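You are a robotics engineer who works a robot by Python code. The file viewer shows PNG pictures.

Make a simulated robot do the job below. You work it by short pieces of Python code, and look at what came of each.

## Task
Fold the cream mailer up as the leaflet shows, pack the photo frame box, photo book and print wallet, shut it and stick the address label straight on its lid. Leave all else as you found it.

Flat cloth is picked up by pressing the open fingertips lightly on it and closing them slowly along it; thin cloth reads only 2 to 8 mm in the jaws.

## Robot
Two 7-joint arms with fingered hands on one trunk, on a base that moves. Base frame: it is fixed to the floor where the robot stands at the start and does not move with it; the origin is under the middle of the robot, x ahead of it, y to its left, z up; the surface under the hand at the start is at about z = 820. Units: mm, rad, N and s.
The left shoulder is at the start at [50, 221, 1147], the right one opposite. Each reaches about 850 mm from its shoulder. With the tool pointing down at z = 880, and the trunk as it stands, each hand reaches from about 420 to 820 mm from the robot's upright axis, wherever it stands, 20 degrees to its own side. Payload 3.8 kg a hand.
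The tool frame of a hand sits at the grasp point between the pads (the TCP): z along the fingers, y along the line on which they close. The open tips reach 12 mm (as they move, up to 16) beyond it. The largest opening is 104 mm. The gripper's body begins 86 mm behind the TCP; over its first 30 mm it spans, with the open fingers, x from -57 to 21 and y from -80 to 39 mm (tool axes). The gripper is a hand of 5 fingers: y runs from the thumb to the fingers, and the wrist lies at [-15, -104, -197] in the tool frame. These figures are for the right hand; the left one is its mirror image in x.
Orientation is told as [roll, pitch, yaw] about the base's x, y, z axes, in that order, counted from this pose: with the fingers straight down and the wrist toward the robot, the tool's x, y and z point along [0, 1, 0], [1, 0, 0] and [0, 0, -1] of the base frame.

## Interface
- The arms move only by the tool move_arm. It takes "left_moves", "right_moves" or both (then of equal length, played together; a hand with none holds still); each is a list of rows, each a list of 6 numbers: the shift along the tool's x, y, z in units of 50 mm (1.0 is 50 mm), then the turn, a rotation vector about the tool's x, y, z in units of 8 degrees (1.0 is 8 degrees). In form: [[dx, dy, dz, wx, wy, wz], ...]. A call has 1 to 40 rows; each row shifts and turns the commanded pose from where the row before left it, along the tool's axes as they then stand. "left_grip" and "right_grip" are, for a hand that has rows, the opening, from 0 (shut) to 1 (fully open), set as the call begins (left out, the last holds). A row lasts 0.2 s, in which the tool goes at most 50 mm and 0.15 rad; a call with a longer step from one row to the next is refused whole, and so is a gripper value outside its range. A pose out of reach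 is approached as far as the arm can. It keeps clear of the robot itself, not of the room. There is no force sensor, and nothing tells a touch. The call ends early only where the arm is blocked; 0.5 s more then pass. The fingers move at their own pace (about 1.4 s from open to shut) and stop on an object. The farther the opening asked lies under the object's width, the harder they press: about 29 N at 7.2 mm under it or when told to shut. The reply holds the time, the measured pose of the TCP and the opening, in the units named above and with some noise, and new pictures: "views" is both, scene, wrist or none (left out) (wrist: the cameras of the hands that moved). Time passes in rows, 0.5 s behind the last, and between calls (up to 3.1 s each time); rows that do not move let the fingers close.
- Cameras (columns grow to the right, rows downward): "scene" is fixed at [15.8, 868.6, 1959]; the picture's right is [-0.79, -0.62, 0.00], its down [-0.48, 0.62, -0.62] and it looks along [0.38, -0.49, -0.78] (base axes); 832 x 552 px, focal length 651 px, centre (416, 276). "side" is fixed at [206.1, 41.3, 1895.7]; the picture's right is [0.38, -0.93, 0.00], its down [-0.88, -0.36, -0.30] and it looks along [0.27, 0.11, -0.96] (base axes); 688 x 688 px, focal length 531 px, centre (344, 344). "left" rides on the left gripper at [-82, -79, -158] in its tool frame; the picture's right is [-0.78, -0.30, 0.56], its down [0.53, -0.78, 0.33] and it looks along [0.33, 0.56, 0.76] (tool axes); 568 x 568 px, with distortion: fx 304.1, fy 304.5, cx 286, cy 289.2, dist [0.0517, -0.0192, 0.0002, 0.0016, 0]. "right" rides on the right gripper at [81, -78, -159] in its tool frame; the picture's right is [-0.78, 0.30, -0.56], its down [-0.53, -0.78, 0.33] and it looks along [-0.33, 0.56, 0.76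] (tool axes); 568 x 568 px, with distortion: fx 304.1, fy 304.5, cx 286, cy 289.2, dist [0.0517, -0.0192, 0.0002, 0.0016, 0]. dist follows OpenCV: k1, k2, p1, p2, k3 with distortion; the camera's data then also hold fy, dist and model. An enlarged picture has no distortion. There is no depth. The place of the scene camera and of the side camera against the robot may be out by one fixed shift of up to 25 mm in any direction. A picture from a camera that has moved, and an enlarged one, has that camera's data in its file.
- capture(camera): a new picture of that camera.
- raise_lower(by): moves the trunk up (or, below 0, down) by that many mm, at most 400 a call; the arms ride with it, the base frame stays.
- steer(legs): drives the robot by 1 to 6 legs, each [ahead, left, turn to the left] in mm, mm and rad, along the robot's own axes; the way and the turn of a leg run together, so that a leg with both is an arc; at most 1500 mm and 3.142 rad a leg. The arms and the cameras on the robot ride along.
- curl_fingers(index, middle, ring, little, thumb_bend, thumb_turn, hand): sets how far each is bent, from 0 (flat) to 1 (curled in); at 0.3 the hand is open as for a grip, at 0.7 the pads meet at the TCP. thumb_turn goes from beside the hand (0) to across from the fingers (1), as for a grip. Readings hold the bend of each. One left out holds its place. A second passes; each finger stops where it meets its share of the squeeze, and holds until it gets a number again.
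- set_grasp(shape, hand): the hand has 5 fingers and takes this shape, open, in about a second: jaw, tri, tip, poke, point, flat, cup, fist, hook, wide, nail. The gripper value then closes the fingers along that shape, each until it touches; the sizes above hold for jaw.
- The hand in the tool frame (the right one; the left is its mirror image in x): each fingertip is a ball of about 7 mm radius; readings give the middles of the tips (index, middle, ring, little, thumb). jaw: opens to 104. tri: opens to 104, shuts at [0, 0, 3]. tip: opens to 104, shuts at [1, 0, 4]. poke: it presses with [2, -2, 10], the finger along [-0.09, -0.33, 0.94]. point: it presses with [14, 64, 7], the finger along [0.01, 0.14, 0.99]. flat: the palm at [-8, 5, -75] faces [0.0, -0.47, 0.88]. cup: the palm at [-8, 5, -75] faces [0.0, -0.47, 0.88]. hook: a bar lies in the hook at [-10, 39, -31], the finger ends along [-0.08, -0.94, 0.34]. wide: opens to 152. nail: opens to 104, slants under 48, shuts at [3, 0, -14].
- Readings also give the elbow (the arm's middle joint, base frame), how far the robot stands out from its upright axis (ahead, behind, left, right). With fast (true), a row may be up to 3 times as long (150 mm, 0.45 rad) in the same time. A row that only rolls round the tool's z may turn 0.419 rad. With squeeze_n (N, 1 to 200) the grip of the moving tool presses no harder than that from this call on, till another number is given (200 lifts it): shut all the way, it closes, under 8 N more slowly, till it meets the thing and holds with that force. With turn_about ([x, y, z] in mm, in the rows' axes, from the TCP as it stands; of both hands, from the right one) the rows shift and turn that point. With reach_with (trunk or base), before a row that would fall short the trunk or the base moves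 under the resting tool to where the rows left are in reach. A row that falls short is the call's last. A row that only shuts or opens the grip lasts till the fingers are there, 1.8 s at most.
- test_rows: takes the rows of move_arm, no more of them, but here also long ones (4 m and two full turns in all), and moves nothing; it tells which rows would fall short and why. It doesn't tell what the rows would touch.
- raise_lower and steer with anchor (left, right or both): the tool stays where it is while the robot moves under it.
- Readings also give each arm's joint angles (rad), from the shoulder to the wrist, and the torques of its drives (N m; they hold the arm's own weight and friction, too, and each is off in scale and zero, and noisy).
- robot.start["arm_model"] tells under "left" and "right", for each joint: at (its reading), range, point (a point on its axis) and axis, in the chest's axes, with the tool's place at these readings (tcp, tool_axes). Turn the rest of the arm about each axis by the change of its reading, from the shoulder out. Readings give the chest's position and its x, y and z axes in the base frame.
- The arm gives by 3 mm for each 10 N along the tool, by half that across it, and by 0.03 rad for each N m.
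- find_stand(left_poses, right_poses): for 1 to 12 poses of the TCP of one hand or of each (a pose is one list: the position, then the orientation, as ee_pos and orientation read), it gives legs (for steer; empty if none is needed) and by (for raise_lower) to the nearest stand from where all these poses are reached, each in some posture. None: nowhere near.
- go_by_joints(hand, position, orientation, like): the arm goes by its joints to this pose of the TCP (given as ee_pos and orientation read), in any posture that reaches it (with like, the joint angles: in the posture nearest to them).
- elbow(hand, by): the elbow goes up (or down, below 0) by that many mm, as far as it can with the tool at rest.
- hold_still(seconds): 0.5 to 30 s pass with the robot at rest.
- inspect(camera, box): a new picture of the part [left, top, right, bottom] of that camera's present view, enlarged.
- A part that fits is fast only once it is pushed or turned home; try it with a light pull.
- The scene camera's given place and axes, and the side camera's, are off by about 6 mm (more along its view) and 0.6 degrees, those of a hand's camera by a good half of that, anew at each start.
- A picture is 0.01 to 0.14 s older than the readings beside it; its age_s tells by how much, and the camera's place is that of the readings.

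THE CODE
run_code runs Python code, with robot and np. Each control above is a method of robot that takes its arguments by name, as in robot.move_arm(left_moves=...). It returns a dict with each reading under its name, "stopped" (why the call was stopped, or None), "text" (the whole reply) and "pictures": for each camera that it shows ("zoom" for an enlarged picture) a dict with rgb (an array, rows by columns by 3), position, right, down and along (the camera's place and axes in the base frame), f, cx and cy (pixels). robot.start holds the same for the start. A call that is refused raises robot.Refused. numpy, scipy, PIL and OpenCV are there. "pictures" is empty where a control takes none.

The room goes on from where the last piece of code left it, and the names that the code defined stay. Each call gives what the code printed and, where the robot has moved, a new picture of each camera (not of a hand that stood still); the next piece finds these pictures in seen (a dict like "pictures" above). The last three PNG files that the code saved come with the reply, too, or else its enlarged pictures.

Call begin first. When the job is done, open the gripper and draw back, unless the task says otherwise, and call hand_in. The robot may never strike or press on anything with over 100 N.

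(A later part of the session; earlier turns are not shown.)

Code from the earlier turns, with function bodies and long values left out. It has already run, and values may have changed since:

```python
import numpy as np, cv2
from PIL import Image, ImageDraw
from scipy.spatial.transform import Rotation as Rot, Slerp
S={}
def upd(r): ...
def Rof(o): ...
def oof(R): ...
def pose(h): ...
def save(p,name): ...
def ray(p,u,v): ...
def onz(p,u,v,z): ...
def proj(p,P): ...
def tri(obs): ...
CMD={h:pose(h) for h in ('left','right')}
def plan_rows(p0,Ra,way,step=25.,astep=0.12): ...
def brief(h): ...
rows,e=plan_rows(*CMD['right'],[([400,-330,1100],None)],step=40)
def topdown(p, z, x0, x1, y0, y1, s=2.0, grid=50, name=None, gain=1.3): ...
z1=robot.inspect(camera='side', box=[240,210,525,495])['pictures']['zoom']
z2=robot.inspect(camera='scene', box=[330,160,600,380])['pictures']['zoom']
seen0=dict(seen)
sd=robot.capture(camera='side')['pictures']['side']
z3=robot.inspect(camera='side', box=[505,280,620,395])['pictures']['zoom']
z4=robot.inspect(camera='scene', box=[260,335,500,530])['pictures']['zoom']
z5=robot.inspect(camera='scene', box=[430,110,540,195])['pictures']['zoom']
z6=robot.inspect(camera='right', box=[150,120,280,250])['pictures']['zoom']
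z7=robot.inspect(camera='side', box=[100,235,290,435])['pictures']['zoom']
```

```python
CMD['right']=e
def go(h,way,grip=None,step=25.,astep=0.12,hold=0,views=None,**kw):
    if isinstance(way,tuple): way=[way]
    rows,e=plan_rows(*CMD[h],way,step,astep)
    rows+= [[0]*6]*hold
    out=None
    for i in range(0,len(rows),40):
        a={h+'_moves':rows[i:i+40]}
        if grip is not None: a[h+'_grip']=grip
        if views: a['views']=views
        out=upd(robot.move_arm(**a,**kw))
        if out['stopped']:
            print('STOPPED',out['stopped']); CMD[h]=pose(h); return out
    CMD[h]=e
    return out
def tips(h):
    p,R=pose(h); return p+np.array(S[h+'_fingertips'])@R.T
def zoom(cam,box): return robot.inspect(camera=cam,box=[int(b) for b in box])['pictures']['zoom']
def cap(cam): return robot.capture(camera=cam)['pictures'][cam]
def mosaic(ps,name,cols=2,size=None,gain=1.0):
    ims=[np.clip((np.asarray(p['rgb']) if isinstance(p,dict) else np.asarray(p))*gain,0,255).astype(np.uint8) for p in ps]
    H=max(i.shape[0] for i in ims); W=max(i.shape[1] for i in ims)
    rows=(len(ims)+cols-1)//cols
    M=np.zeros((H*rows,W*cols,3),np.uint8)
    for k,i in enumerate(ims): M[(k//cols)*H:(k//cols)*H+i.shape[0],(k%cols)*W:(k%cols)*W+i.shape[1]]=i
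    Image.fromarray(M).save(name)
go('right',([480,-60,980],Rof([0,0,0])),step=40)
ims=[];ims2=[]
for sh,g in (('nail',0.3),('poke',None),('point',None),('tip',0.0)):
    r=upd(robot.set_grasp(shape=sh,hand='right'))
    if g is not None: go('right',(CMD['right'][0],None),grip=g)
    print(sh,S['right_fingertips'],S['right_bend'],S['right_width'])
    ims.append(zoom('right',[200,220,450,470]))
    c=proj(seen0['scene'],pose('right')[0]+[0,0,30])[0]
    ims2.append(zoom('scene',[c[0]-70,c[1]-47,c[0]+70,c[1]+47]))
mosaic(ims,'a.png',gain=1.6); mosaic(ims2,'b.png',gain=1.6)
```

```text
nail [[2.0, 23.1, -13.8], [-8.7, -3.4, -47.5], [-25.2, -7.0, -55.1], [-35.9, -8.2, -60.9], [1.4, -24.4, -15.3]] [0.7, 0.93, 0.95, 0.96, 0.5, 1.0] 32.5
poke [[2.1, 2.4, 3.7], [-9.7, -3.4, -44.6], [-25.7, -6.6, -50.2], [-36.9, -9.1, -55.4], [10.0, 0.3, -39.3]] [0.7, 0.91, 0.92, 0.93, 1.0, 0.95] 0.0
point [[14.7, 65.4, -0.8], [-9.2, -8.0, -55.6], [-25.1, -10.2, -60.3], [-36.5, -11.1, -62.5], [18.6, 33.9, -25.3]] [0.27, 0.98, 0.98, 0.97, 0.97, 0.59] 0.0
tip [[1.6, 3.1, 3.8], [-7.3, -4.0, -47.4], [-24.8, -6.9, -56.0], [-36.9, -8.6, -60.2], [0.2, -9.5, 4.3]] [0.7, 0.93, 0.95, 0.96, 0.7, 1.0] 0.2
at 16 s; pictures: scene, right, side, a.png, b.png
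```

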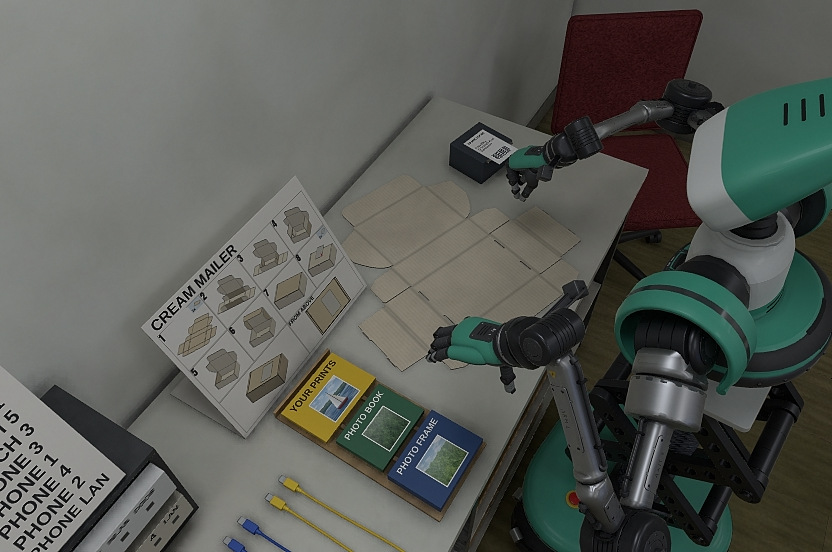

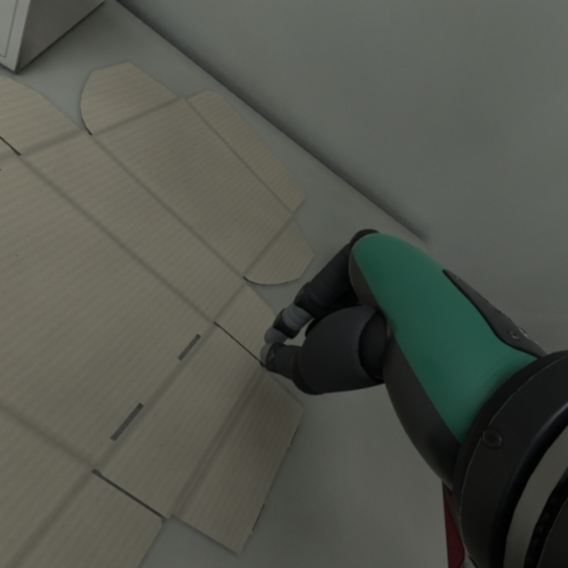

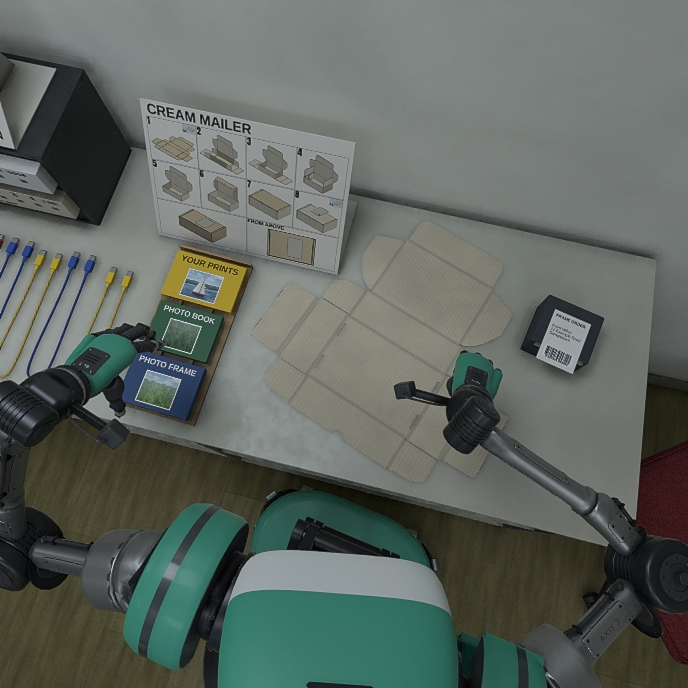

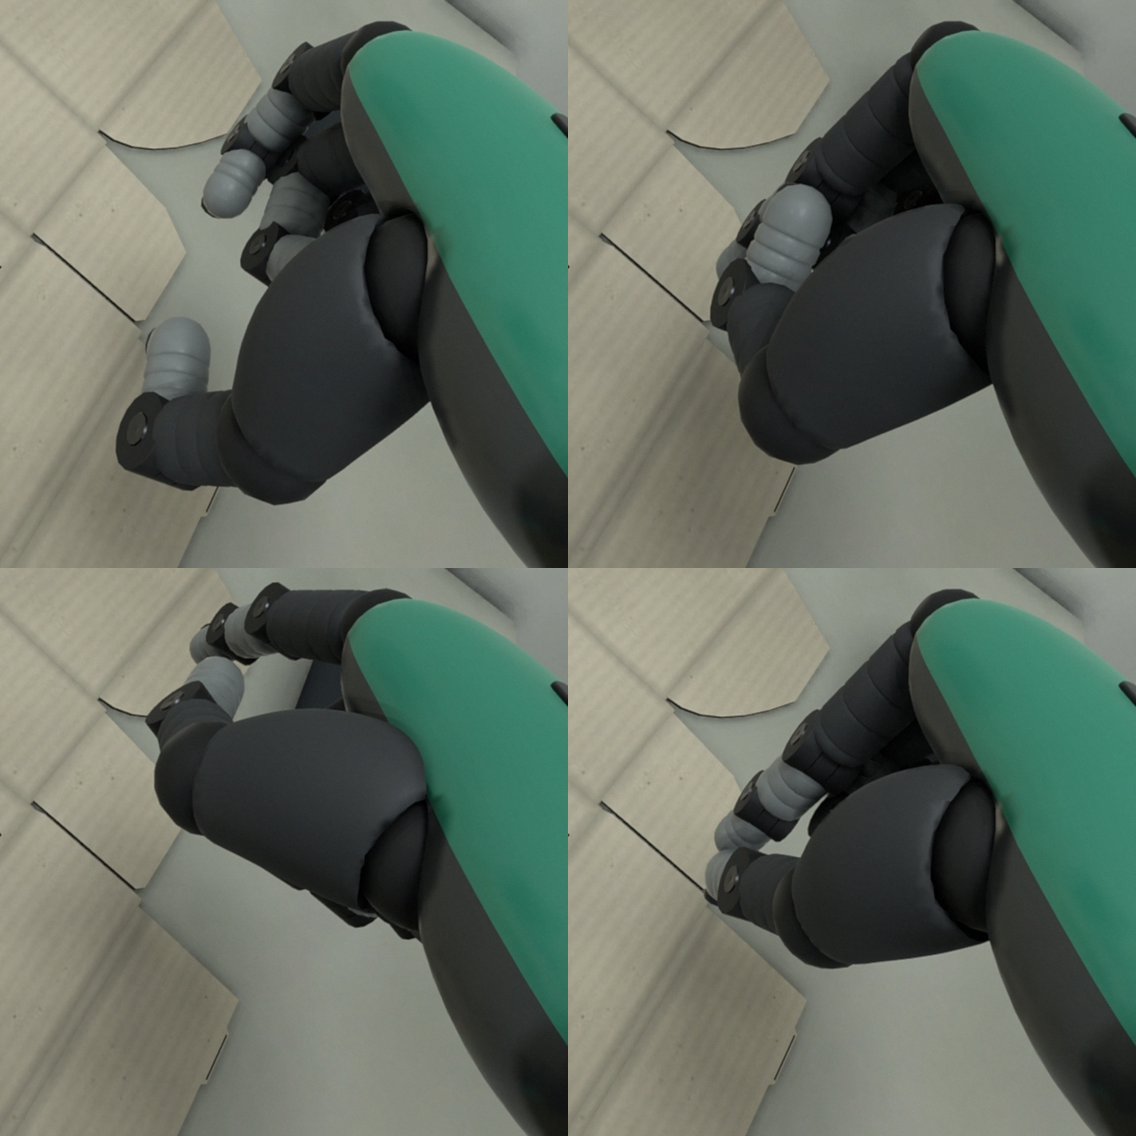

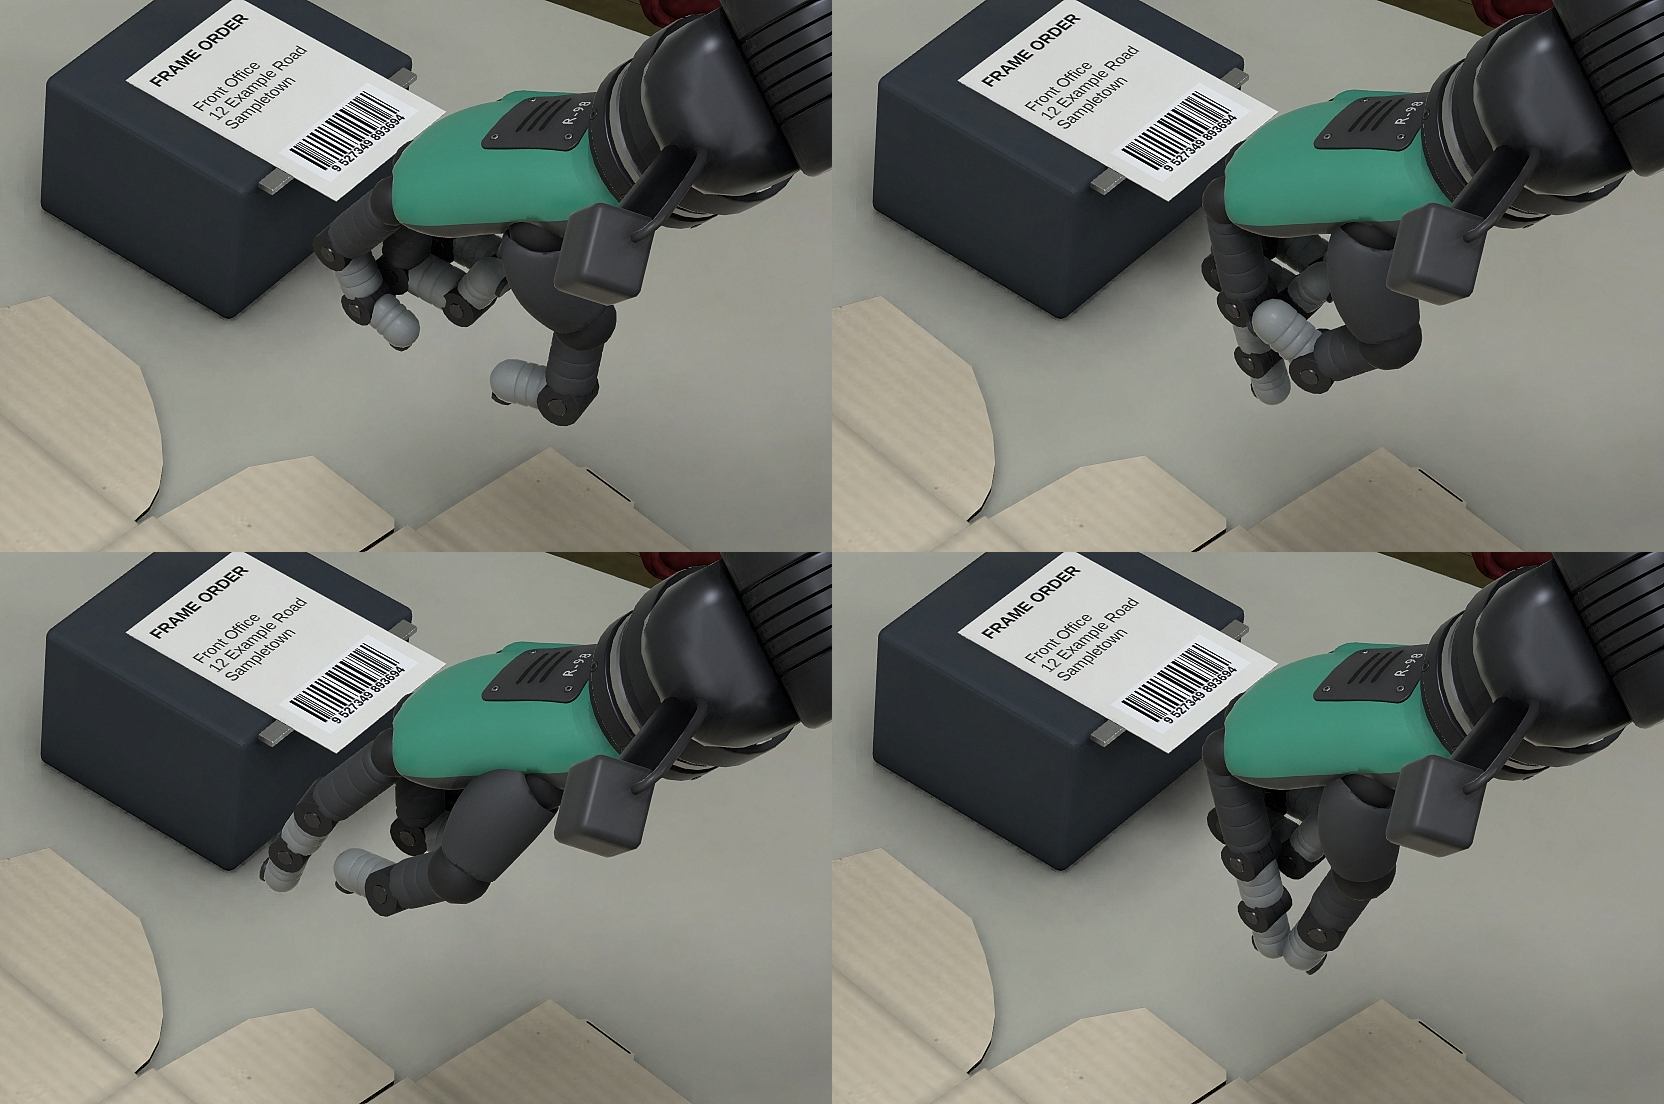

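```python
D=np.radians
def RR(r=0,p=0,y=0): return Rof(np.radians([r,p,y]))
CAL=[('side',z1),('scene',z2),('right',robot.start['pictures']['right']),('left',robot.start['pictures']['left']),('right',seen0['right']),('right',seen['right'])]
def test(h,way,step=40):
    if isinstance(way,tuple): way=[way]
    rows,_=plan_rows(*CMD[h],way,1000,1.0)
    t=robot.test_rows(**{h+'_moves':rows})['text']; return t
for P,R in (([480,-60,980],RR(0,0,50)),([480,-120,1000],RR(0,0,85)),([560,40,1000],RR(0,0,60)),([450,100,1000],RR(0,20,20))):
    t=test('right',(P,R)); print(t[:200])
    if t.startswith('every'):
        go('right',(P,R),step=40,hold=2); CAL.append(('right',cap('right'))); print(brief('right'),S['right_joint angles'])
mosaic([c[1] for c in CAL[6:]],'a.png',gain=1.3)
```

```text
every row is in reach
right fingertips at the last pose, as now bent (base frame): [[480.0, -57.0, 977.0], [483.0, -69.0, 1028.0], [494.0, -82.0, 1037.0], [503.0, -91.0, 1042.0], [474.0, -67.0, 977.0]
right [479.  -61.7 980.5] ori [ 0.   0.1 49.9] w 0.2 [1.442, 0.855, -1.18, 2.018, -1.812, 1.187, -2.883]
right hand would fall short: row 1 (row 1: joint 7 at its end (1 is at the shoulder); short by 55.0 mm and 0.524 rad; another posture of the arm reaches the last pose; with reach_with the robot looks 
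right hand would fall short: row 1 (row 1: joint 7 at its end (1 is at the shoulder); short by 53.0 mm and 0.07 rad; another posture of the arm reaches the last pose; with reach_with the robot looks f
every row is in reach
right fingertips at the last pose, as now bent (base frame): [[430.0, 99.0, 1018.0], [471.0, 97.0, 1052.0], [476.0, 82.0, 1064.0], [480.0, 71.0, 1069.0], [464.0, 101.0, 1003.0]]
right [447.3  97.3 999.7] ori [-0.1 19.8 19.9] w 0.2 [1.67, 0.147, -1.323, 1.571, -1.874, 1.663, -2.122]
at 21 s; pictures: scene, right, side, a.png
```

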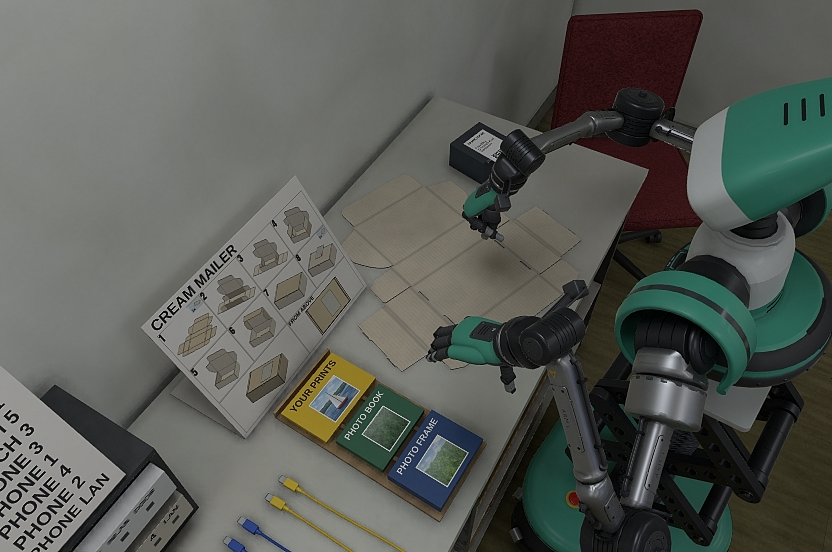

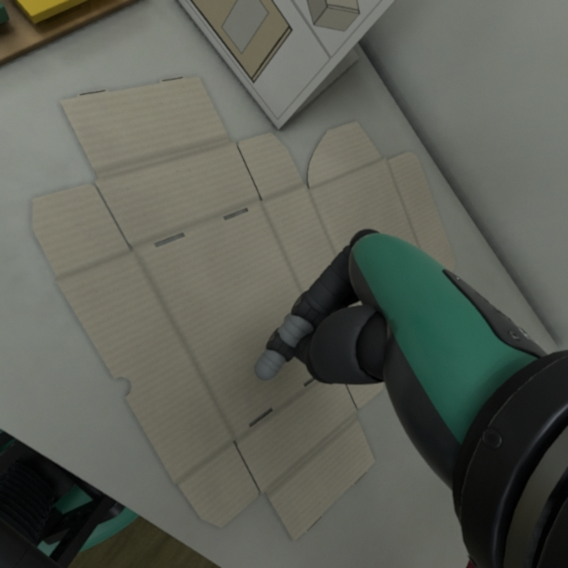

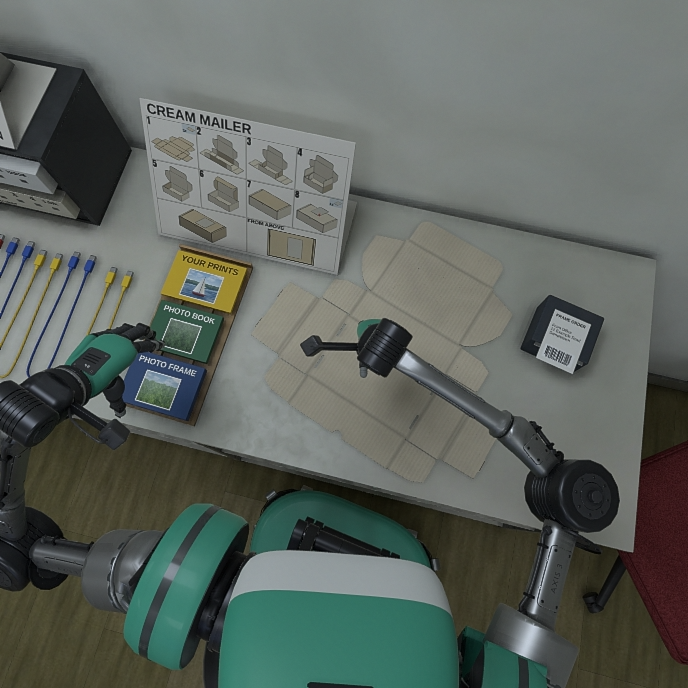

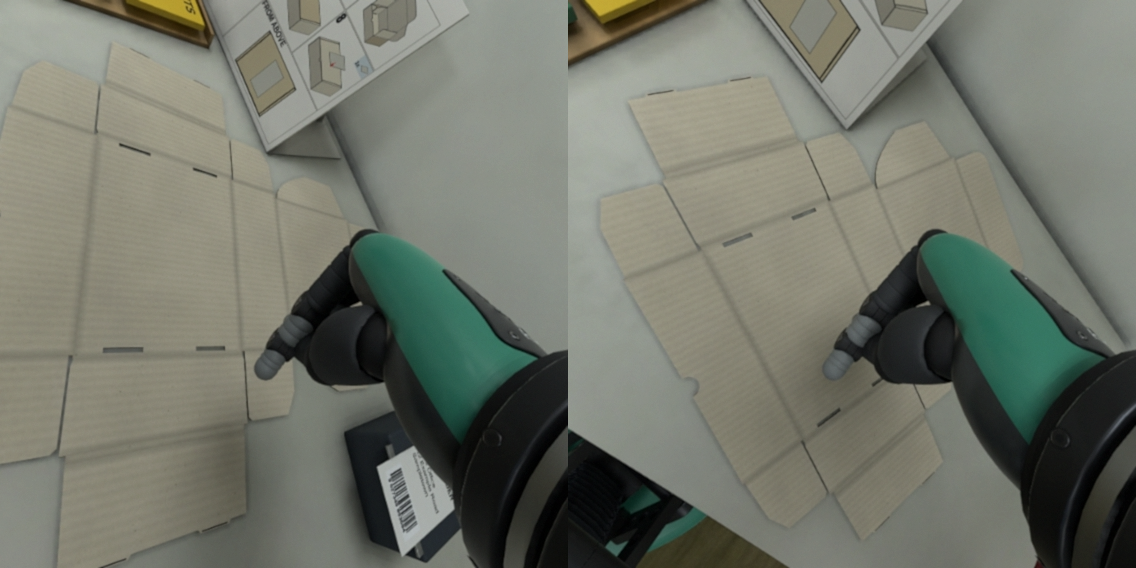

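```python
print(S['right_fingertips'])
upd(robot.set_grasp(shape='jaw',hand='right'))
go('right',([430,-230,1050],RR(0,0,10)),step=40)
n=len(CAL)
for P,R in (([430,250,1040],RR(0,0,-20)),([440,170,1000],RR(0,15,-45)),([380,140,980],RR(0,0,-5))):
    t=test('left',(P,R)); print(t[:200])
    if t.startswith('every'):
        go('left',(P,R),step=40,hold=2); CAL.append(('left',cap('left'))); print(brief('left'),S['left_joint angles'])
mosaic([c[1] for c in CAL[n:]],'a.png',gain=1.3)
```

```text
[[7.0, -22.6, -10.2], [-9.9, 1.5, -54.9], [-25.1, -4.1, -66.4], [-36.2, -5.2, -71.6], [-3.5, 14.5, -7.2]]
every row is in reach
left fingertips at the last pose, as now bent (base frame): [[482.0, 224.0, 1037.0], [489.0, 240.0, 1036.0], [496.0, 255.0, 1040.0], [498.0, 271.0, 1059.0], [375.0, 270.0, 1038.0
left [ 428.   249.2 1041.2] ori [  0.2  -0.1 -20.2] w 103.7 [-0.642, 1.639, 1.082, 2.3, 1.515, -1.18, 0.485]
every row is in reach
left fingertips at the last pose, as now bent (base frame): [[475.0, 126.0, 982.0], [488.0, 138.0, 981.0], [501.0, 148.0, 984.0], [513.0, 158.0, 1003.0], [399.0, 210.0, 1013.0]]
left [440.  169.4 999.4] ori [ -0.2  15.  -45.2] w 103.7 [-0.82, 2.091, 1.103, 2.056, 1.806, -1.122, 0.154]
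left hand would fall short: row 1 (row 1: joint 4 at its end (1 is at the shoulder); short by 9.0 mm and 0.087 rad; the last pose is in reach with the trunk moved by 50.0 mm; with reach_with the robot
at 28 s; pictures: scene, right, left, side, a.png
```

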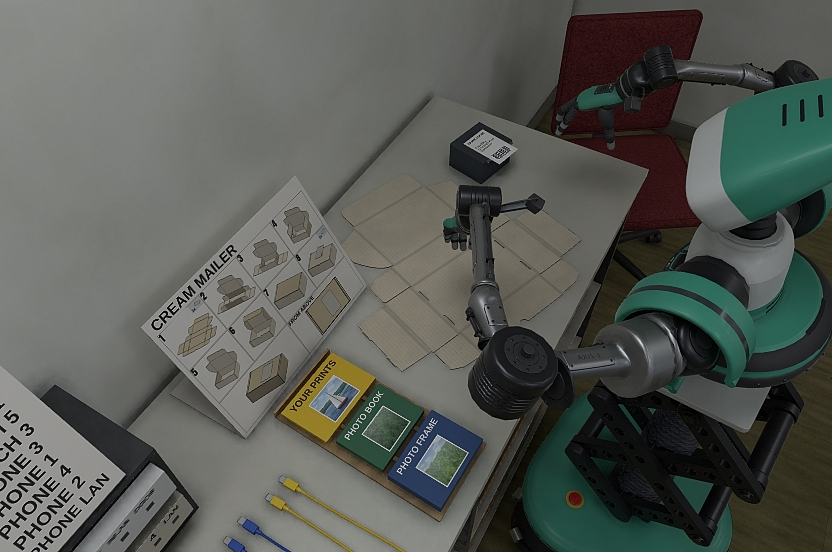

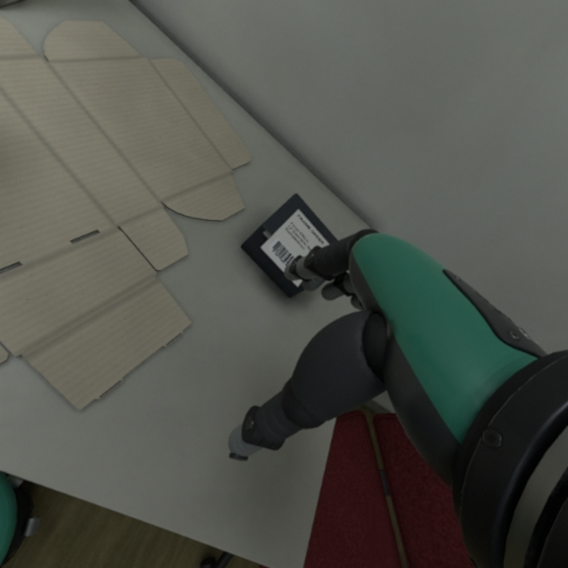

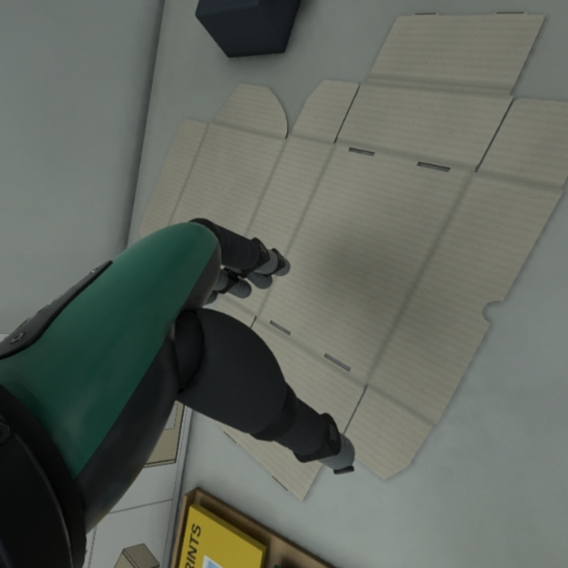

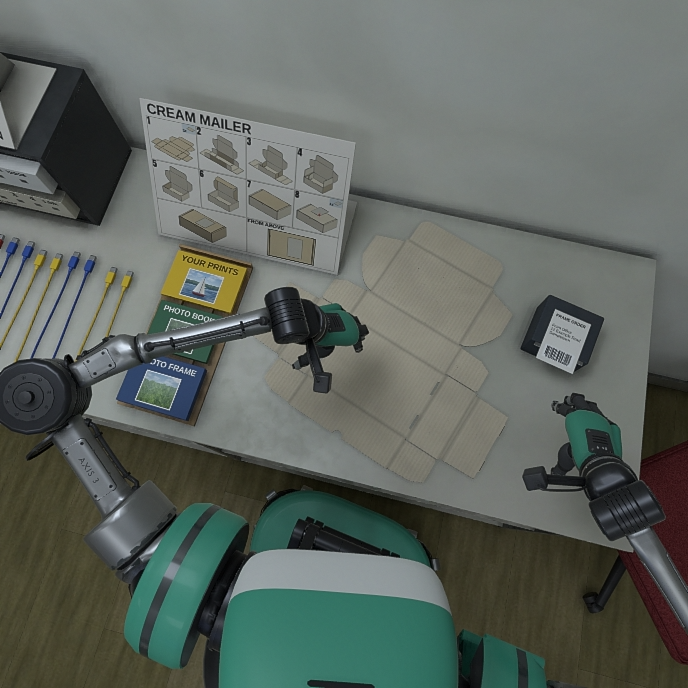

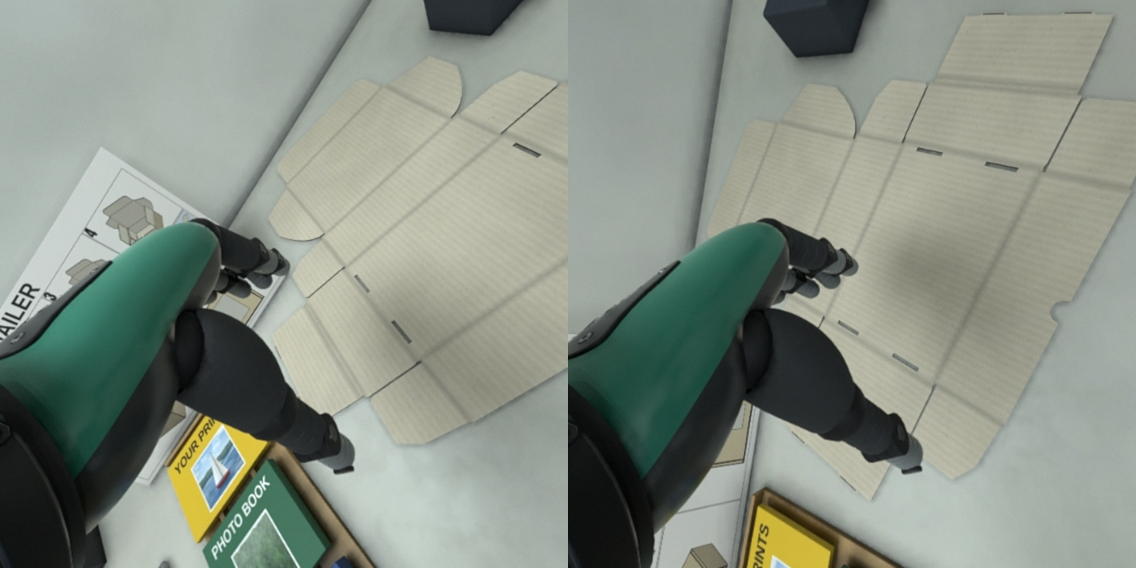

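```python
CAL.append(('right',seen['right']))
from scipy.optimize import least_squares
F=np.array([(333,519),(304,666),(743,601),(713,747),(472,885),(340,450),(283,733),(764,535),(708,818),(72,411),(20,667),(1027,601),(976,857),(311,87),(927,210),(380,324),(775,404),(138,802),(819,935),(910,467),(213,423),(153,709),(894,558),(840,842)],float)
FX=np.stack([830-F[:,1]/1.8,370-F[:,0]/1.8,np.full(len(F),821.)],1)
def patch(p,c,r,s=2.0):
    n=int(2*r*s)+1
    X,Y=np.meshgrid(c[0]+r-np.arange(n)/s,c[1]+r-np.arange(n)/s,indexing='ij')
    uv=proj(p,np.stack([X.ravel(),Y.ravel(),np.full(X.size,c[2])],1)).astype(np.float32)
    H,W=p['rgb'].shape[:2]
    ok=((uv[:,0]>0)&(uv[:,0]<W-1)&(uv[:,1]>0)&(uv[:,1]<H-1)).mean()
    im=cv2.remap(np.asarray(p['rgb']).astype(np.float32),uv[:,0].reshape(n,n),uv[:,1].reshape(n,n),cv2.INTER_CUBIC,borderMode=cv2.BORDER_REPLICATE)
    g=im.mean(2); g=cv2.GaussianBlur(g,(0,0),1.5)
    g=g-cv2.GaussianBlur(g,(0,0),10)
    return g,ok
def match(p,k,ref,Xr,Xp,sr=20):
    t,_=patch(ref,Xr,20); im,ok=patch(p,Xp,20+sr)
    if ok<0.6: return None
    m=cv2.matchTemplate(im,t,cv2.TM_CCOEFF_NORMED); _,v,_,(a,b)=cv2.minMaxLoc(m)
    if not(0<a<m.shape[1]-1 and 0<b<m.shape[0]-1): return None
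    da=0.5*(m[b,a-1]-m[b,a+1])/(m[b,a-1]-2*m[b,a]+m[b,a+1]); db=0.5*(m[b-1,a]-m[b+1,a])/(m[b-1,a]-2*m[b,a]+m[b+1,a])
    d=np.array([sr-(b+db)/2,sr-(a+da)/2,0])
    return v,d,proj(p,Xp+d)[0]
OBS=[]
for i,(c,p) in enumerate(CAL):
    ds=[]
    for k in range(len(FX)):
        m=match(p,k,z1,FX[k],FX[k],sr=25)
        if m and m[0]>0.72: ds.append((k,m))
    med=np.median([m[1] for k,m in ds],0)
    ds=[(k,m) for k,m in ds if np.linalg.norm(m[1]-med)<9]
    print(i,c,len(ds),med,np.std([m[1] for k,m in ds],0))
    OBS+=[(i,k,m[2]) for k,m in ds]
```

```text
0 side 24 [ 0. -0.  0.] [0. 0. 0.]
1 scene 16 [-18.9   7.5   0. ] [1.2 0.6 0. ]
2 right 14 [6.5 6.1 0. ] [0.3 0.5 0. ]
3 left 10 [ 7.8 -9.9  0. ] [2.5 2.6 0. ]
4 right 6 [4.8 2.7 0. ] [0.4 0.2 0. ]
5 right 9 [6.3 5.8 0. ] [0.3 0.5 0. ]
6 right 18 [3.6 8.  0. ] [0.6 0.7 0. ]
7 right 19 [4.8 6.5 0. ] [0.7 1.  0. ]
8 left 13 [-0.6 -6.4  0. ] [2.4 4.9 0. ]
9 left 11 [-4.4 -8.7  0. ] [3.6 3.7 0. ]
10 right 10 [3.3 3.1 0. ] [0.3 0.7 0. ]
at 28 s; pictures: none, as the robot has not moved
```

```python
CAMS=['side','scene','right','left']
COR={c:np.zeros(6) for c in CAMS}
def corr(p,c,x=None):
    x=COR[c] if x is None else x
    q=dict(p)
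    if c in('side','scene'):
        Rm=Rot.from_rotvec(x[3:]).as_matrix(); q['position']=np.array(p['position'])+x[:3]
    else:
        # camera frame from axes (zoom pictures keep the axes)
        B=np.stack([p['right'],p['down'],p['along']],1)
        Rm=B@Rot.from_rotvec(x[3:]).as_matrix()@B.T; q['position']=np.array(p['position'])+B@x[:3]
    for k in('right','down','along'): q[k]=Rm@np.array(p[k])
    return q
print(z6['along'],seen0['right']['along'], z6.keys(), seen0['right'].keys())
def res(x):
    cs={c:x[6*i:6*i+6] for i,c in enumerate(CAMS)}; z=x[24]; P=np.c_[x[25:25+2*len(FX)].reshape(-1,2),np.full(len(FX),z)]
    per=x[25+2*len(FX):].reshape(-1,6)
    ps=[corr(corr(p,c,cs[c]),c,per[i]) for i,(c,p) in enumerate(CAL)]
    r=[]
    for i,k,uv in OBS:
        r+=list((onz(ps[i],uv[0],uv[1],z)-P[k])[:2]/0.5)
    for c in CAMS:
        r+=list(cs[c][:3]/(15 if c in('side','scene') else 3))+list(cs[c][3:]/D(0.6 if c in('side','scene') else 0.35))
    r+=list((per[:,:3]/0.4).ravel())+list((per[:,3:]/0.001).ravel())
    return np.array(r)
x0=np.r_[np.zeros(24),821,FX[:,:2].ravel(),np.zeros(6*len(CAL))]
sol=least_squares(res,x0,loss='soft_l1',x_scale='jac',max_nfev=30)
x=sol.x
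for i,c in enumerate(CAMS): print(c,x[6*i:6*i+3],np.round(np.degrees(x[6*i+3:6*i+6]),2)); COR[c]=x[6*i:6*i+6].copy()
print('z',x[24],'rms mm',np.sqrt(np.mean(sol.fun[:2*len(OBS)]**2))*0.5)
PF=x[25:25+2*len(FX)].reshape(-1,2); print(PF-FX[:,:2]); print(x[25+2*len(FX):].reshape(-1,6)*[1,1,1,1000,1000,1000])
```

```text
[ 0.6 -0.3 -0.8] [ 0.6 -0.3 -0.8] dict_keys(['position', 'right', 'down', 'along', 'f', 'cx', 'cy', 'age_s', 'rgb']) dict_keys(['position', 'right', 'down', 'along', 'f', 'cx', 'cy', 'fy', 'dist', 'model', 'age_s', 'rgb'])
side [ 2.8  7.  10.8] [-0.1  0.1 -0.4]
scene [12.5  3.7  9.1] [-0.  -0.2  0. ]
right [ 2.1  2.  -5.3] [-0.1  0.1  0.1]
left [-6.   3.5 10.8] [-0.3  0.  -0.2]
z 822.9452814152564 rms mm 0.15646043346320626
[[4.1 4.4]
 [3.6 5.2]
 [2.2 3.1]
 [1.8 3.7]
 [1.8 5.5]
 [4.4 4.1]
 [3.4 5.8]
 [2.4 2.8]
 [1.3 4.2]
 [5.2 5.2]
 [4.4 6.4]
 [1.2 1.8]
 [0.1 3. ]
 [5.6 2.8]
 [2.9 1. ]
 [4.7 3.6]
 [2.9 2.1]
 [3.7 6.5]
 [0.5 4.1]
 [2.4 2. ]
 [4.7 4.5]
 [3.9 6.2]
 [1.9 2.3]
 [0.8 3.8]]
[[ 0.   0.   0.  -0.   0.  -0.1]
 [ 0.   0.   0.  -0.  -0.   0. ]
 [ 0.1  0.1 -0.  -0.2  0.3  0.7]
 [ 0.1  0.2  0.1 -0.5  0.1  1.3]
 [-0.   0.  -0.3  0.3 -0.4  0.2]
 [ 0.3  0.5  0.1 -0.9  0.6 -0.5]
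 [-0.   0.2  0.4 -0.4  0.5 -0.5]
 [-0.3 -0.2 -0.3  0.1 -1.3 -0.4]
 [ 0.1 -0.2 -0.2  0.7  0.5 -0.6]
 [-0.2  0.   0.2 -0.2 -0.6 -0.4]
 [ 0.  -0.7  0.   1.7 -0.1  0.8]]
at 28 s; pictures: none, as the robot has not moved
```

```python
def zoom(cam,box): return corr(robot.inspect(camera=cam,box=[int(round(b)) for b in box])['pictures']['zoom'],cam)
def cap(cam): return corr(robot.capture(camera=cam)['pictures'][cam],cam)
sl=PF[:4]
C0=sl.mean(0); ex=(sl[0]-sl[1]+sl[2]-sl[3]); ey=(sl[0]+sl[1]-sl[2]-sl[3])
print(C0,np.degrees(np.arctan2(ex[1],ex[0])),np.degrees(np.arctan2(ey[1],ey[0]))-90, np.linalg.norm(ex)/2,np.linalg.norm(ey)/2)
ZT=820.
BOX={'c':C0.copy(),'a':np.arctan2(ey[1],ey[0])-np.pi/2}
def Rz(a): return Rot.from_euler('z',a).as_matrix()
def B(u,v,h=0): return np.r_[BOX['c'],ZT]+Rz(BOX['a'])@np.array([u,v,h],float)
def Bi(P): return (np.array(P,float)-np.r_[BOX['c'],ZT])@Rz(BOX['a'])
def RB(r=0,p=0,y=0): return Rz(BOX['a'])@RR(r,p,y)
def boxmap(p,h,u0,u1,v0,v1,s=2.0,grid=20,name=None,gain=1.3):
    H=int((u1-u0)*s); W=int((v1-v0)*s)
    U,V=np.meshgrid(u1-np.arange(H)/s,v1-np.arange(W)/s,indexing='ij')
    P=np.stack([U.ravel(),V.ravel(),np.full(U.size,h)],1)@Rz(BOX['a']).T+np.r_[BOX['c'],ZT]
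    uv=proj(p,P).astype(np.float32)
    im=cv2.remap(np.asarray(p['rgb']).astype(np.uint8),uv[:,0].reshape(H,W),uv[:,1].reshape(H,W),cv2.INTER_CUBIC)
    im=np.clip(im*gain,0,255).astype(np.uint8)
    I=Image.fromarray(im); d=ImageDraw.Draw(I)
    for x in range(int(np.ceil(u0/grid))*grid,int(u1)+1,grid):
        d.text((2,(u1-x)*s-5),str(x),fill=(255,0,0))
        for y in range(int(np.ceil(v0/grid))*grid,int(v1)+1,grid):
            a,b=(v1-y)*s,(u1-x)*s; d.line([(a-1,b),(a+1,b)],fill=(255,0,0)); d.line([(a,b-1),(a,b+1)],fill=(255,0,0))
    for y in range(int(np.ceil(v0/grid))*grid,int(v1)+1,grid): d.text(((v1-y)*s-8,2),str(y),fill=(255,0,0))
    if name: I.save(name)
    return np.array(I)
z1c=corr(z1,'side')
boxmap(z1c,3,-170,390,-300,300,2.2,name='a.png')
print(Bi(np.c_[PF,np.full(len(PF),823)]))
def mark(p,P,col=(255,0,0),r=None,im=None):
    I=Image.fromarray(np.asarray(p['rgb'] if im is None else im).astype(np.uint8)); d=ImageDraw.Draw(I)
    for Q in np.atleast_2d(P):
        u,v=proj(p,Q)[0]
        rr=3 if r is None else r*p['f']/((Q-p['position'])@p['along'])
        d.ellipse([u-rr,v-rr,u+rr,v+rr],outline=col)
    return np.array(I)
a=zoom('left',[200,230,380,490]); b=zoom('right',[200,230,380,490])
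mosaic([mark(a,tips('left'),r=7),mark(b,tips('right'),r=7)],'b.png',gain=1.5)
```

```text
[481.1  83.4] -11.805716957307649 -11.640213709083312 83.64445309293068 233.7679271712807
[[  42.   116.9    3. ]
 [ -42.   116.9    3. ]
 [  41.7 -117.1    3. ]
 [ -41.7 -116.6    3. ]
 [-144.1    0.8    3. ]
 [  80.6  120.6    3. ]
 [ -81.   121.3    3. ]
 [  80.2 -121.4    3. ]
 [ -81.4 -121.5    3. ]
 [  72.3  272.     3. ]
 [ -73.8  272.6    3. ]
 [  72.8 -273.1    3. ]
 [ -73.5 -273.1    3. ]
 [ 276.3  176.     3. ]
 [ 276.2 -175.3    3. ]
 [ 154.   112.4    3. ]
 [ 153.3 -113.2    3. ]
 [-134.8  193.3    3. ]
 [-133.4 -195.3    3. ]
 [ 133.7 -194.     3. ]
 [  81.3  193.1    3. ]
 [ -82.2  195.3    3. ]
 [  81.9 -195.3    3. ]
 [ -80.1 -196.5    3. ]]
at 28 s; pictures: a.png, b.png
```

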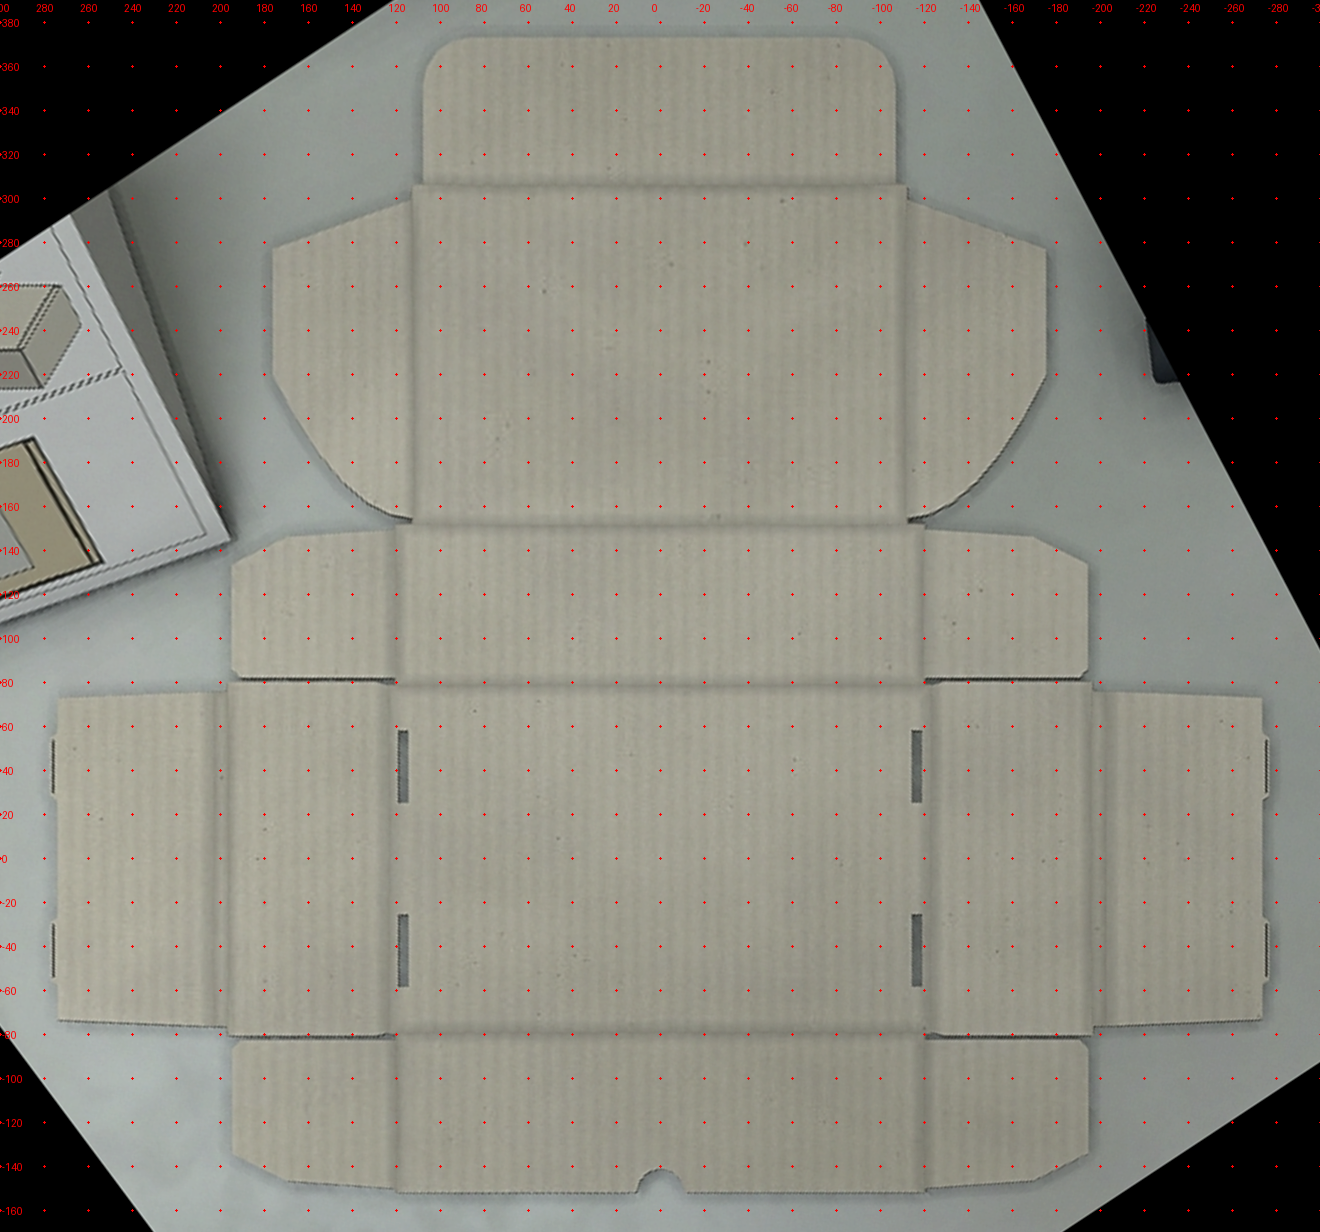

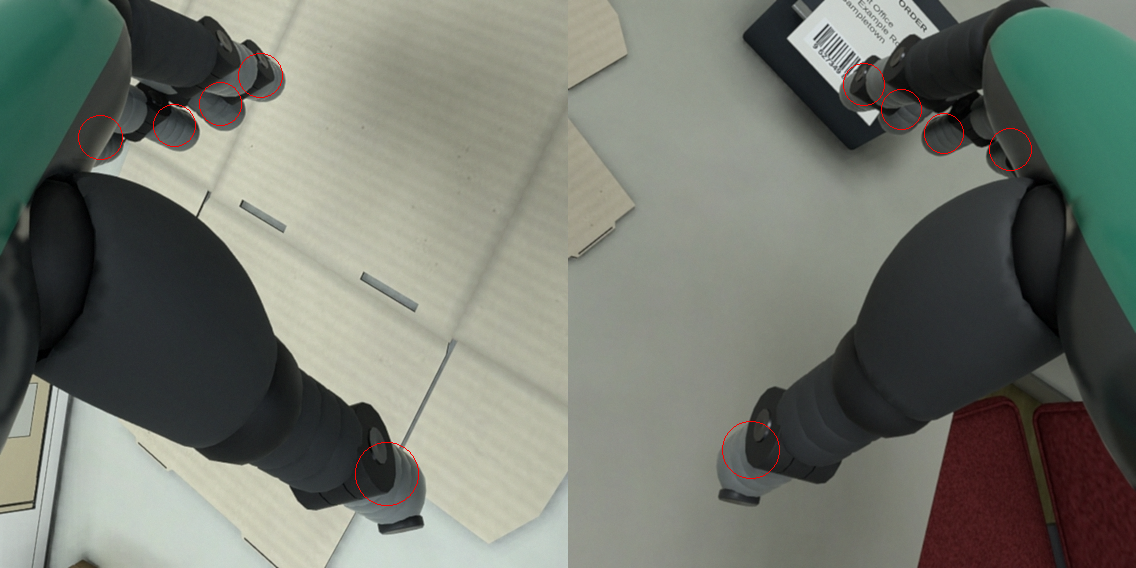

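```python
AM=robot.start['arm_model']
def rodr(a,t):
    K=np.array([[0,-a[2],a[1]],[a[2],0,-a[0]],[-a[1],a[0],0]]); return np.eye(3)+np.sin(t)*K+(1-np.cos(t))*K@K
AMX={h:dict(at=np.array(AM[h]['at']),rng=np.array(AM[h]['range']),pt=np.array(AM[h]['point']),ax=np.array(AM[h]['axis'])/np.linalg.norm(AM[h]['axis'],axis=1)[:,None],tcp=np.array(AM[h]['tcp']),R=np.array(AM[h]['tool_axes']).T) for h in AM}
def chest(): return np.array(S['chest position']),np.array(S['chest axes']).T
def fk(h,q,ch=None):
    m=AMX[h]; t,R=chest() if ch is None else ch; pts=[];axs=[]
    for i in range(7):
        pts.append(R@m['pt'][i]+t); axs.append(R@m['ax'][i])
        Q=rodr(m['ax'][i],q[i]-m['at'][i]); t=t+R@(m['pt'][i]-Q@m['pt'][i]); R=R@Q
    return R@m['tcp']+t,R@m['R'],np.array(pts),np.array(axs)
for h in AM:
    p,R,pts,_=fk(h,S[h+'_joint angles']); print(h,p-pose(h)[0],np.degrees(Rot.from_matrix(R.T@pose(h)[1]).magnitude()),pts[3],S[h+'_elbow'], (pts[5]-p)@R)
def ik(h,P,Rt,q0,ch=None,it=80,center=0.05):
    m=AMX[h]; q=np.array(q0,float); lo,hi=m['rng'].T; mid=(lo+hi)/2; hw=(hi-lo)/2
    for k in range(it):
        p,R,pts,axs=fk(h,q,ch)
        e=np.r_[(P-p)/300,Rot.from_matrix(Rt@R.T).as_rotvec()]
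        J=np.r_[np.cross(axs,p-pts).T/300,axs.T]
        Ji=J.T@np.linalg.inv(J@J.T+1e-3*np.eye(6))
        g=-((q-mid)/hw)**5*center*(k<it-10)*5
        dq=Ji@e+(np.eye(7)-Ji@J)@g
        dq*=min(1,0.4/np.abs(dq).max()) if np.abs(dq).max()>0 else 1
        q=np.clip(q+dq,lo,hi)
    p,R,pts,axs=fk(h,q,ch)
    err=np.linalg.norm(P-p)+300*Rot.from_matrix(Rt@R.T).magnitude()
    return q,err,np.minimum(q-lo,hi-q).min(),pts
def iks(h,P,Rt,ch=None,n=10):
    m=AMX[h]; lo,hi=m['rng'].T; out=[]; rg=np.random.default_rng(0)
    for k in range(n):
        q,e,mg,pts=ik(h,np.array(P,float),Rt,lo+(hi-lo)*(0.15+0.7*rg.random(7)),ch,it=50)
        if e<3 and not any(np.abs(q-o[0]).max()<0.7 for o in out): out.append((q,mg,pts[3]))
    return sorted(out,key=lambda o:-o[1])
def chest_at(dist,dz=0,side=0):
    a=BOX['a']; t0=np.array([11.4,0,1152+dz]); Rc=np.array(robot.start['chest axes']).T
    o=B(-dist,side,0); o[2]=0
    return o+Rz(a)@t0,Rz(a)@Rc
import time; t0=time.time()
for dist in (500,600):
  ch=chest_at(dist)
  for nm,P,R in (('front',B(-130,-50,0),RB()),('frontup',B(-40,-50,70),RB()),('side',B(0,-260,0),RB(0,0,90)),('sideup',B(0,-100,100),RB(0,0,90)),('dust',B(250,-160,0),RB(0,0,90)),('hold',B(0,-50,10),RB(0,0,45))):
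    print(dist,nm,[(np.round(q,1).tolist(),round(mg,2),int(el[2])) for q,mg,el in iks('right',P,R,ch)][:3])
print(time.time()-t0)
```

```text
left [0.3 1.  2.1] 0.11958431408642284 [ 196.4  461.5 1233. ] [194.4, 460.3, 1234.1] [  15.  -104.4 -197.2]
right [-0.8  1.3  1. ] 0.09755111456581476 [ 130.2 -503.5 1149.9] [127.7, -504.5, 1151.8] [ -15.  -104.5 -197.3]
500 front [([1.5, 0.7, -1.9, 2.4, -2.6, 1.5, -1.3], np.float64(0.16), 1095), ([1.1, 0.7, -1.5, 2.4, 0.3, -1.6, 1.5], np.float64(0.16), 1007), ([-0.0, 0.0, -0.6, 2.4, -0.4, -1.6, 0.4], np.float64(0.16), 854)]
500 frontup [([1.7, 0.7, -1.7, 2.2, -2.3, 1.4, -1.6], np.float64(0.36), 1134), ([1.3, 0.7, -1.4, 2.2, 0.6, -1.6, 1.4], np.float64(0.36), 1056), ([0.4, 0.0, -0.5, 2.2, -0.2, -1.8, 0.5], np.float64(0.19), 872)]
500 side [([1.4, 1.1, -1.6, 1.5, -1.0, 1.1, 1.7], np.float64(0.88), 1101), ([0.9, 1.0, -0.8, 1.5, 1.8, -1.4, -1.3], np.float64(0.63), 1026), ([0.8, 0.9, -0.7, 1.5, -1.5, 1.4, 1.9], np.float64(0.58), 1013)]
500 sideup [([1.8, 0.8, -1.7, 1.6, -1.0, 1.0, 2.2], np.float64(0.8), 1154), ([1.2, 0.7, -1.0, 1.6, -1.5, 1.4, 2.3], np.float64(0.64), 1047), ([0.9, 0.5, -0.5, 1.6, 1.3, -1.7, -0.8], np.float64(0.33), 974)]
500 dust []
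500 hold [([0.5, 0.3, -0.5, 1.9, 0.6, -1.4, -0.2], np.float64(0.58), 894), ([1.5, 0.8, -1.7, 1.9, -2.1, 0.8, -2.7], np.float64(0.35), 1103), ([0.5, 0.2, -0.4, 1.9, -2.6, 1.5, 2.9], np.float64(0.12), 881)]
600 front [([1.0, 0.6, -1.3, 2.0, 0.4, -1.5, 1.3], np.float64(0.47), 997), ([0.3, 0.0, -0.5, 2.0, -0.2, -1.6, 0.5], np.float64(0.42), 861), ([1.5, 0.7, -1.8, 2.0, -2.5, 1.3, -1.6], np.float64(0.34), 1092)]
600 frontup [([1.7, 0.6, -1.7, 1.8, -2.3, 1.2, -1.8], np.float64(0.6), 1135), ([0.7, 0.1, -0.5, 1.8, 0.0, -1.7, 0.5], np.float64(0.34), 911), ([0.6, -0.2, -0.3, 1.8, 2.9, 1.6, -2.9], np.float64(0.0), 902)]
600 side [([1.5, 0.7, -1.6, 0.8, -0.9, 1.3, 1.5], np.float64(0.69), 1091), ([1.2, 0.6, -0.8, 0.8, -1.5, 1.5, 1.6], np.float64(0.48), 1037), ([1.2, 0.6, -0.8, 0.8, 1.6, -1.5, -1.5], np.float64(0.47), 1036)]
600 sideup [([1.7, 0.5, -1.7, 1.1, -0.9, 1.2, 2.0], np.float64(0.82), 1143), ([1.3, 0.4, -0.9, 1.1, 1.6, -1.5, -1.1], np.float64(0.51), 1058), ([1.1, 0.1, -0.2, 1.1, 0.9, -1.8, -1.2], np.float64(0.16), 1004)]
600 dust []
600 hold [([1.3, 0.6, -1.3, 1.4, 1.2, -0.9, 0.0], np.float64(0.96), 1040), ([0.8, 0.2, -0.5, 1.4, 0.6, -1.3, -0.3], np.float64(0.58), 932), ([0.8, 0.2, -0.5, 1.4, -2.5, 1.3, 2.9], np.float64(0.15), 936)]
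6.213059186935425
at 28 s; pictures: none, as the robot has not moved
```

```python
print(B(-530,0))
go('left',([400,330,1050],RR(0,0,-10)),step=40)
r=upd(robot.steer(legs=[[-36,190,0],[0,0,BOX['a']+0.002]])); print(r['stopped'],S['robot x, y, heading'])
CMD={h:pose(h) for h in CMD}
print(brief('left'),brief('right'))
P=B(-60,-200,230); R=RB(0,0,20)
sols=iks('right',P,R); print([(np.round(q,1).tolist(),round(mg,2),int(el[2])) for q,mg,el in sols])
P2=B(-60,200,230); R2=RB(0,0,-20)
sols2=iks('left',P2,R2); print([(np.round(q,1).tolist(),round(mg,2),int(el[2])) for q,mg,el in sols2])
print(S['left_joint angles'],S['right_joint angles'])
```

```text
[-38.  190.3 820. ]
None [-36.6, 184.8, -0.197]
left [ 420.3  434.3 1048.8] ori [  0.   -0.1 -20.9] w 103.7 right [ 342.6 -123.  1052.7] ori [-0.1 -0.1 -0.9] w 102.7
[([1.4, 1.2, -1.0, 2.2, -1.8, 1.4, -2.5], np.float64(0.32), 1132), ([1.9, 1.3, -1.5, 2.2, 1.4, -1.2, 0.6], np.float64(0.32), 1174), ([1.3, 1.2, -0.8, 2.2, 1.3, -1.5, 0.6], np.float64(0.32), 1109)]
[([1.4, 1.2, -1.0, 2.2, -1.8, 1.4, -2.6], np.float64(0.34), 1132), ([1.9, 1.3, -1.4, 2.2, 1.4, -1.2, 0.6], np.float64(0.34), 1172)]
[-0.555, 1.358, 1.101, 2.323, 1.461, -1.381, 0.41] [1.543, 1.391, -1.049, 2.33, -1.789, 1.381, -2.377]
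at 33 s; pictures: scene, right, left, side
```

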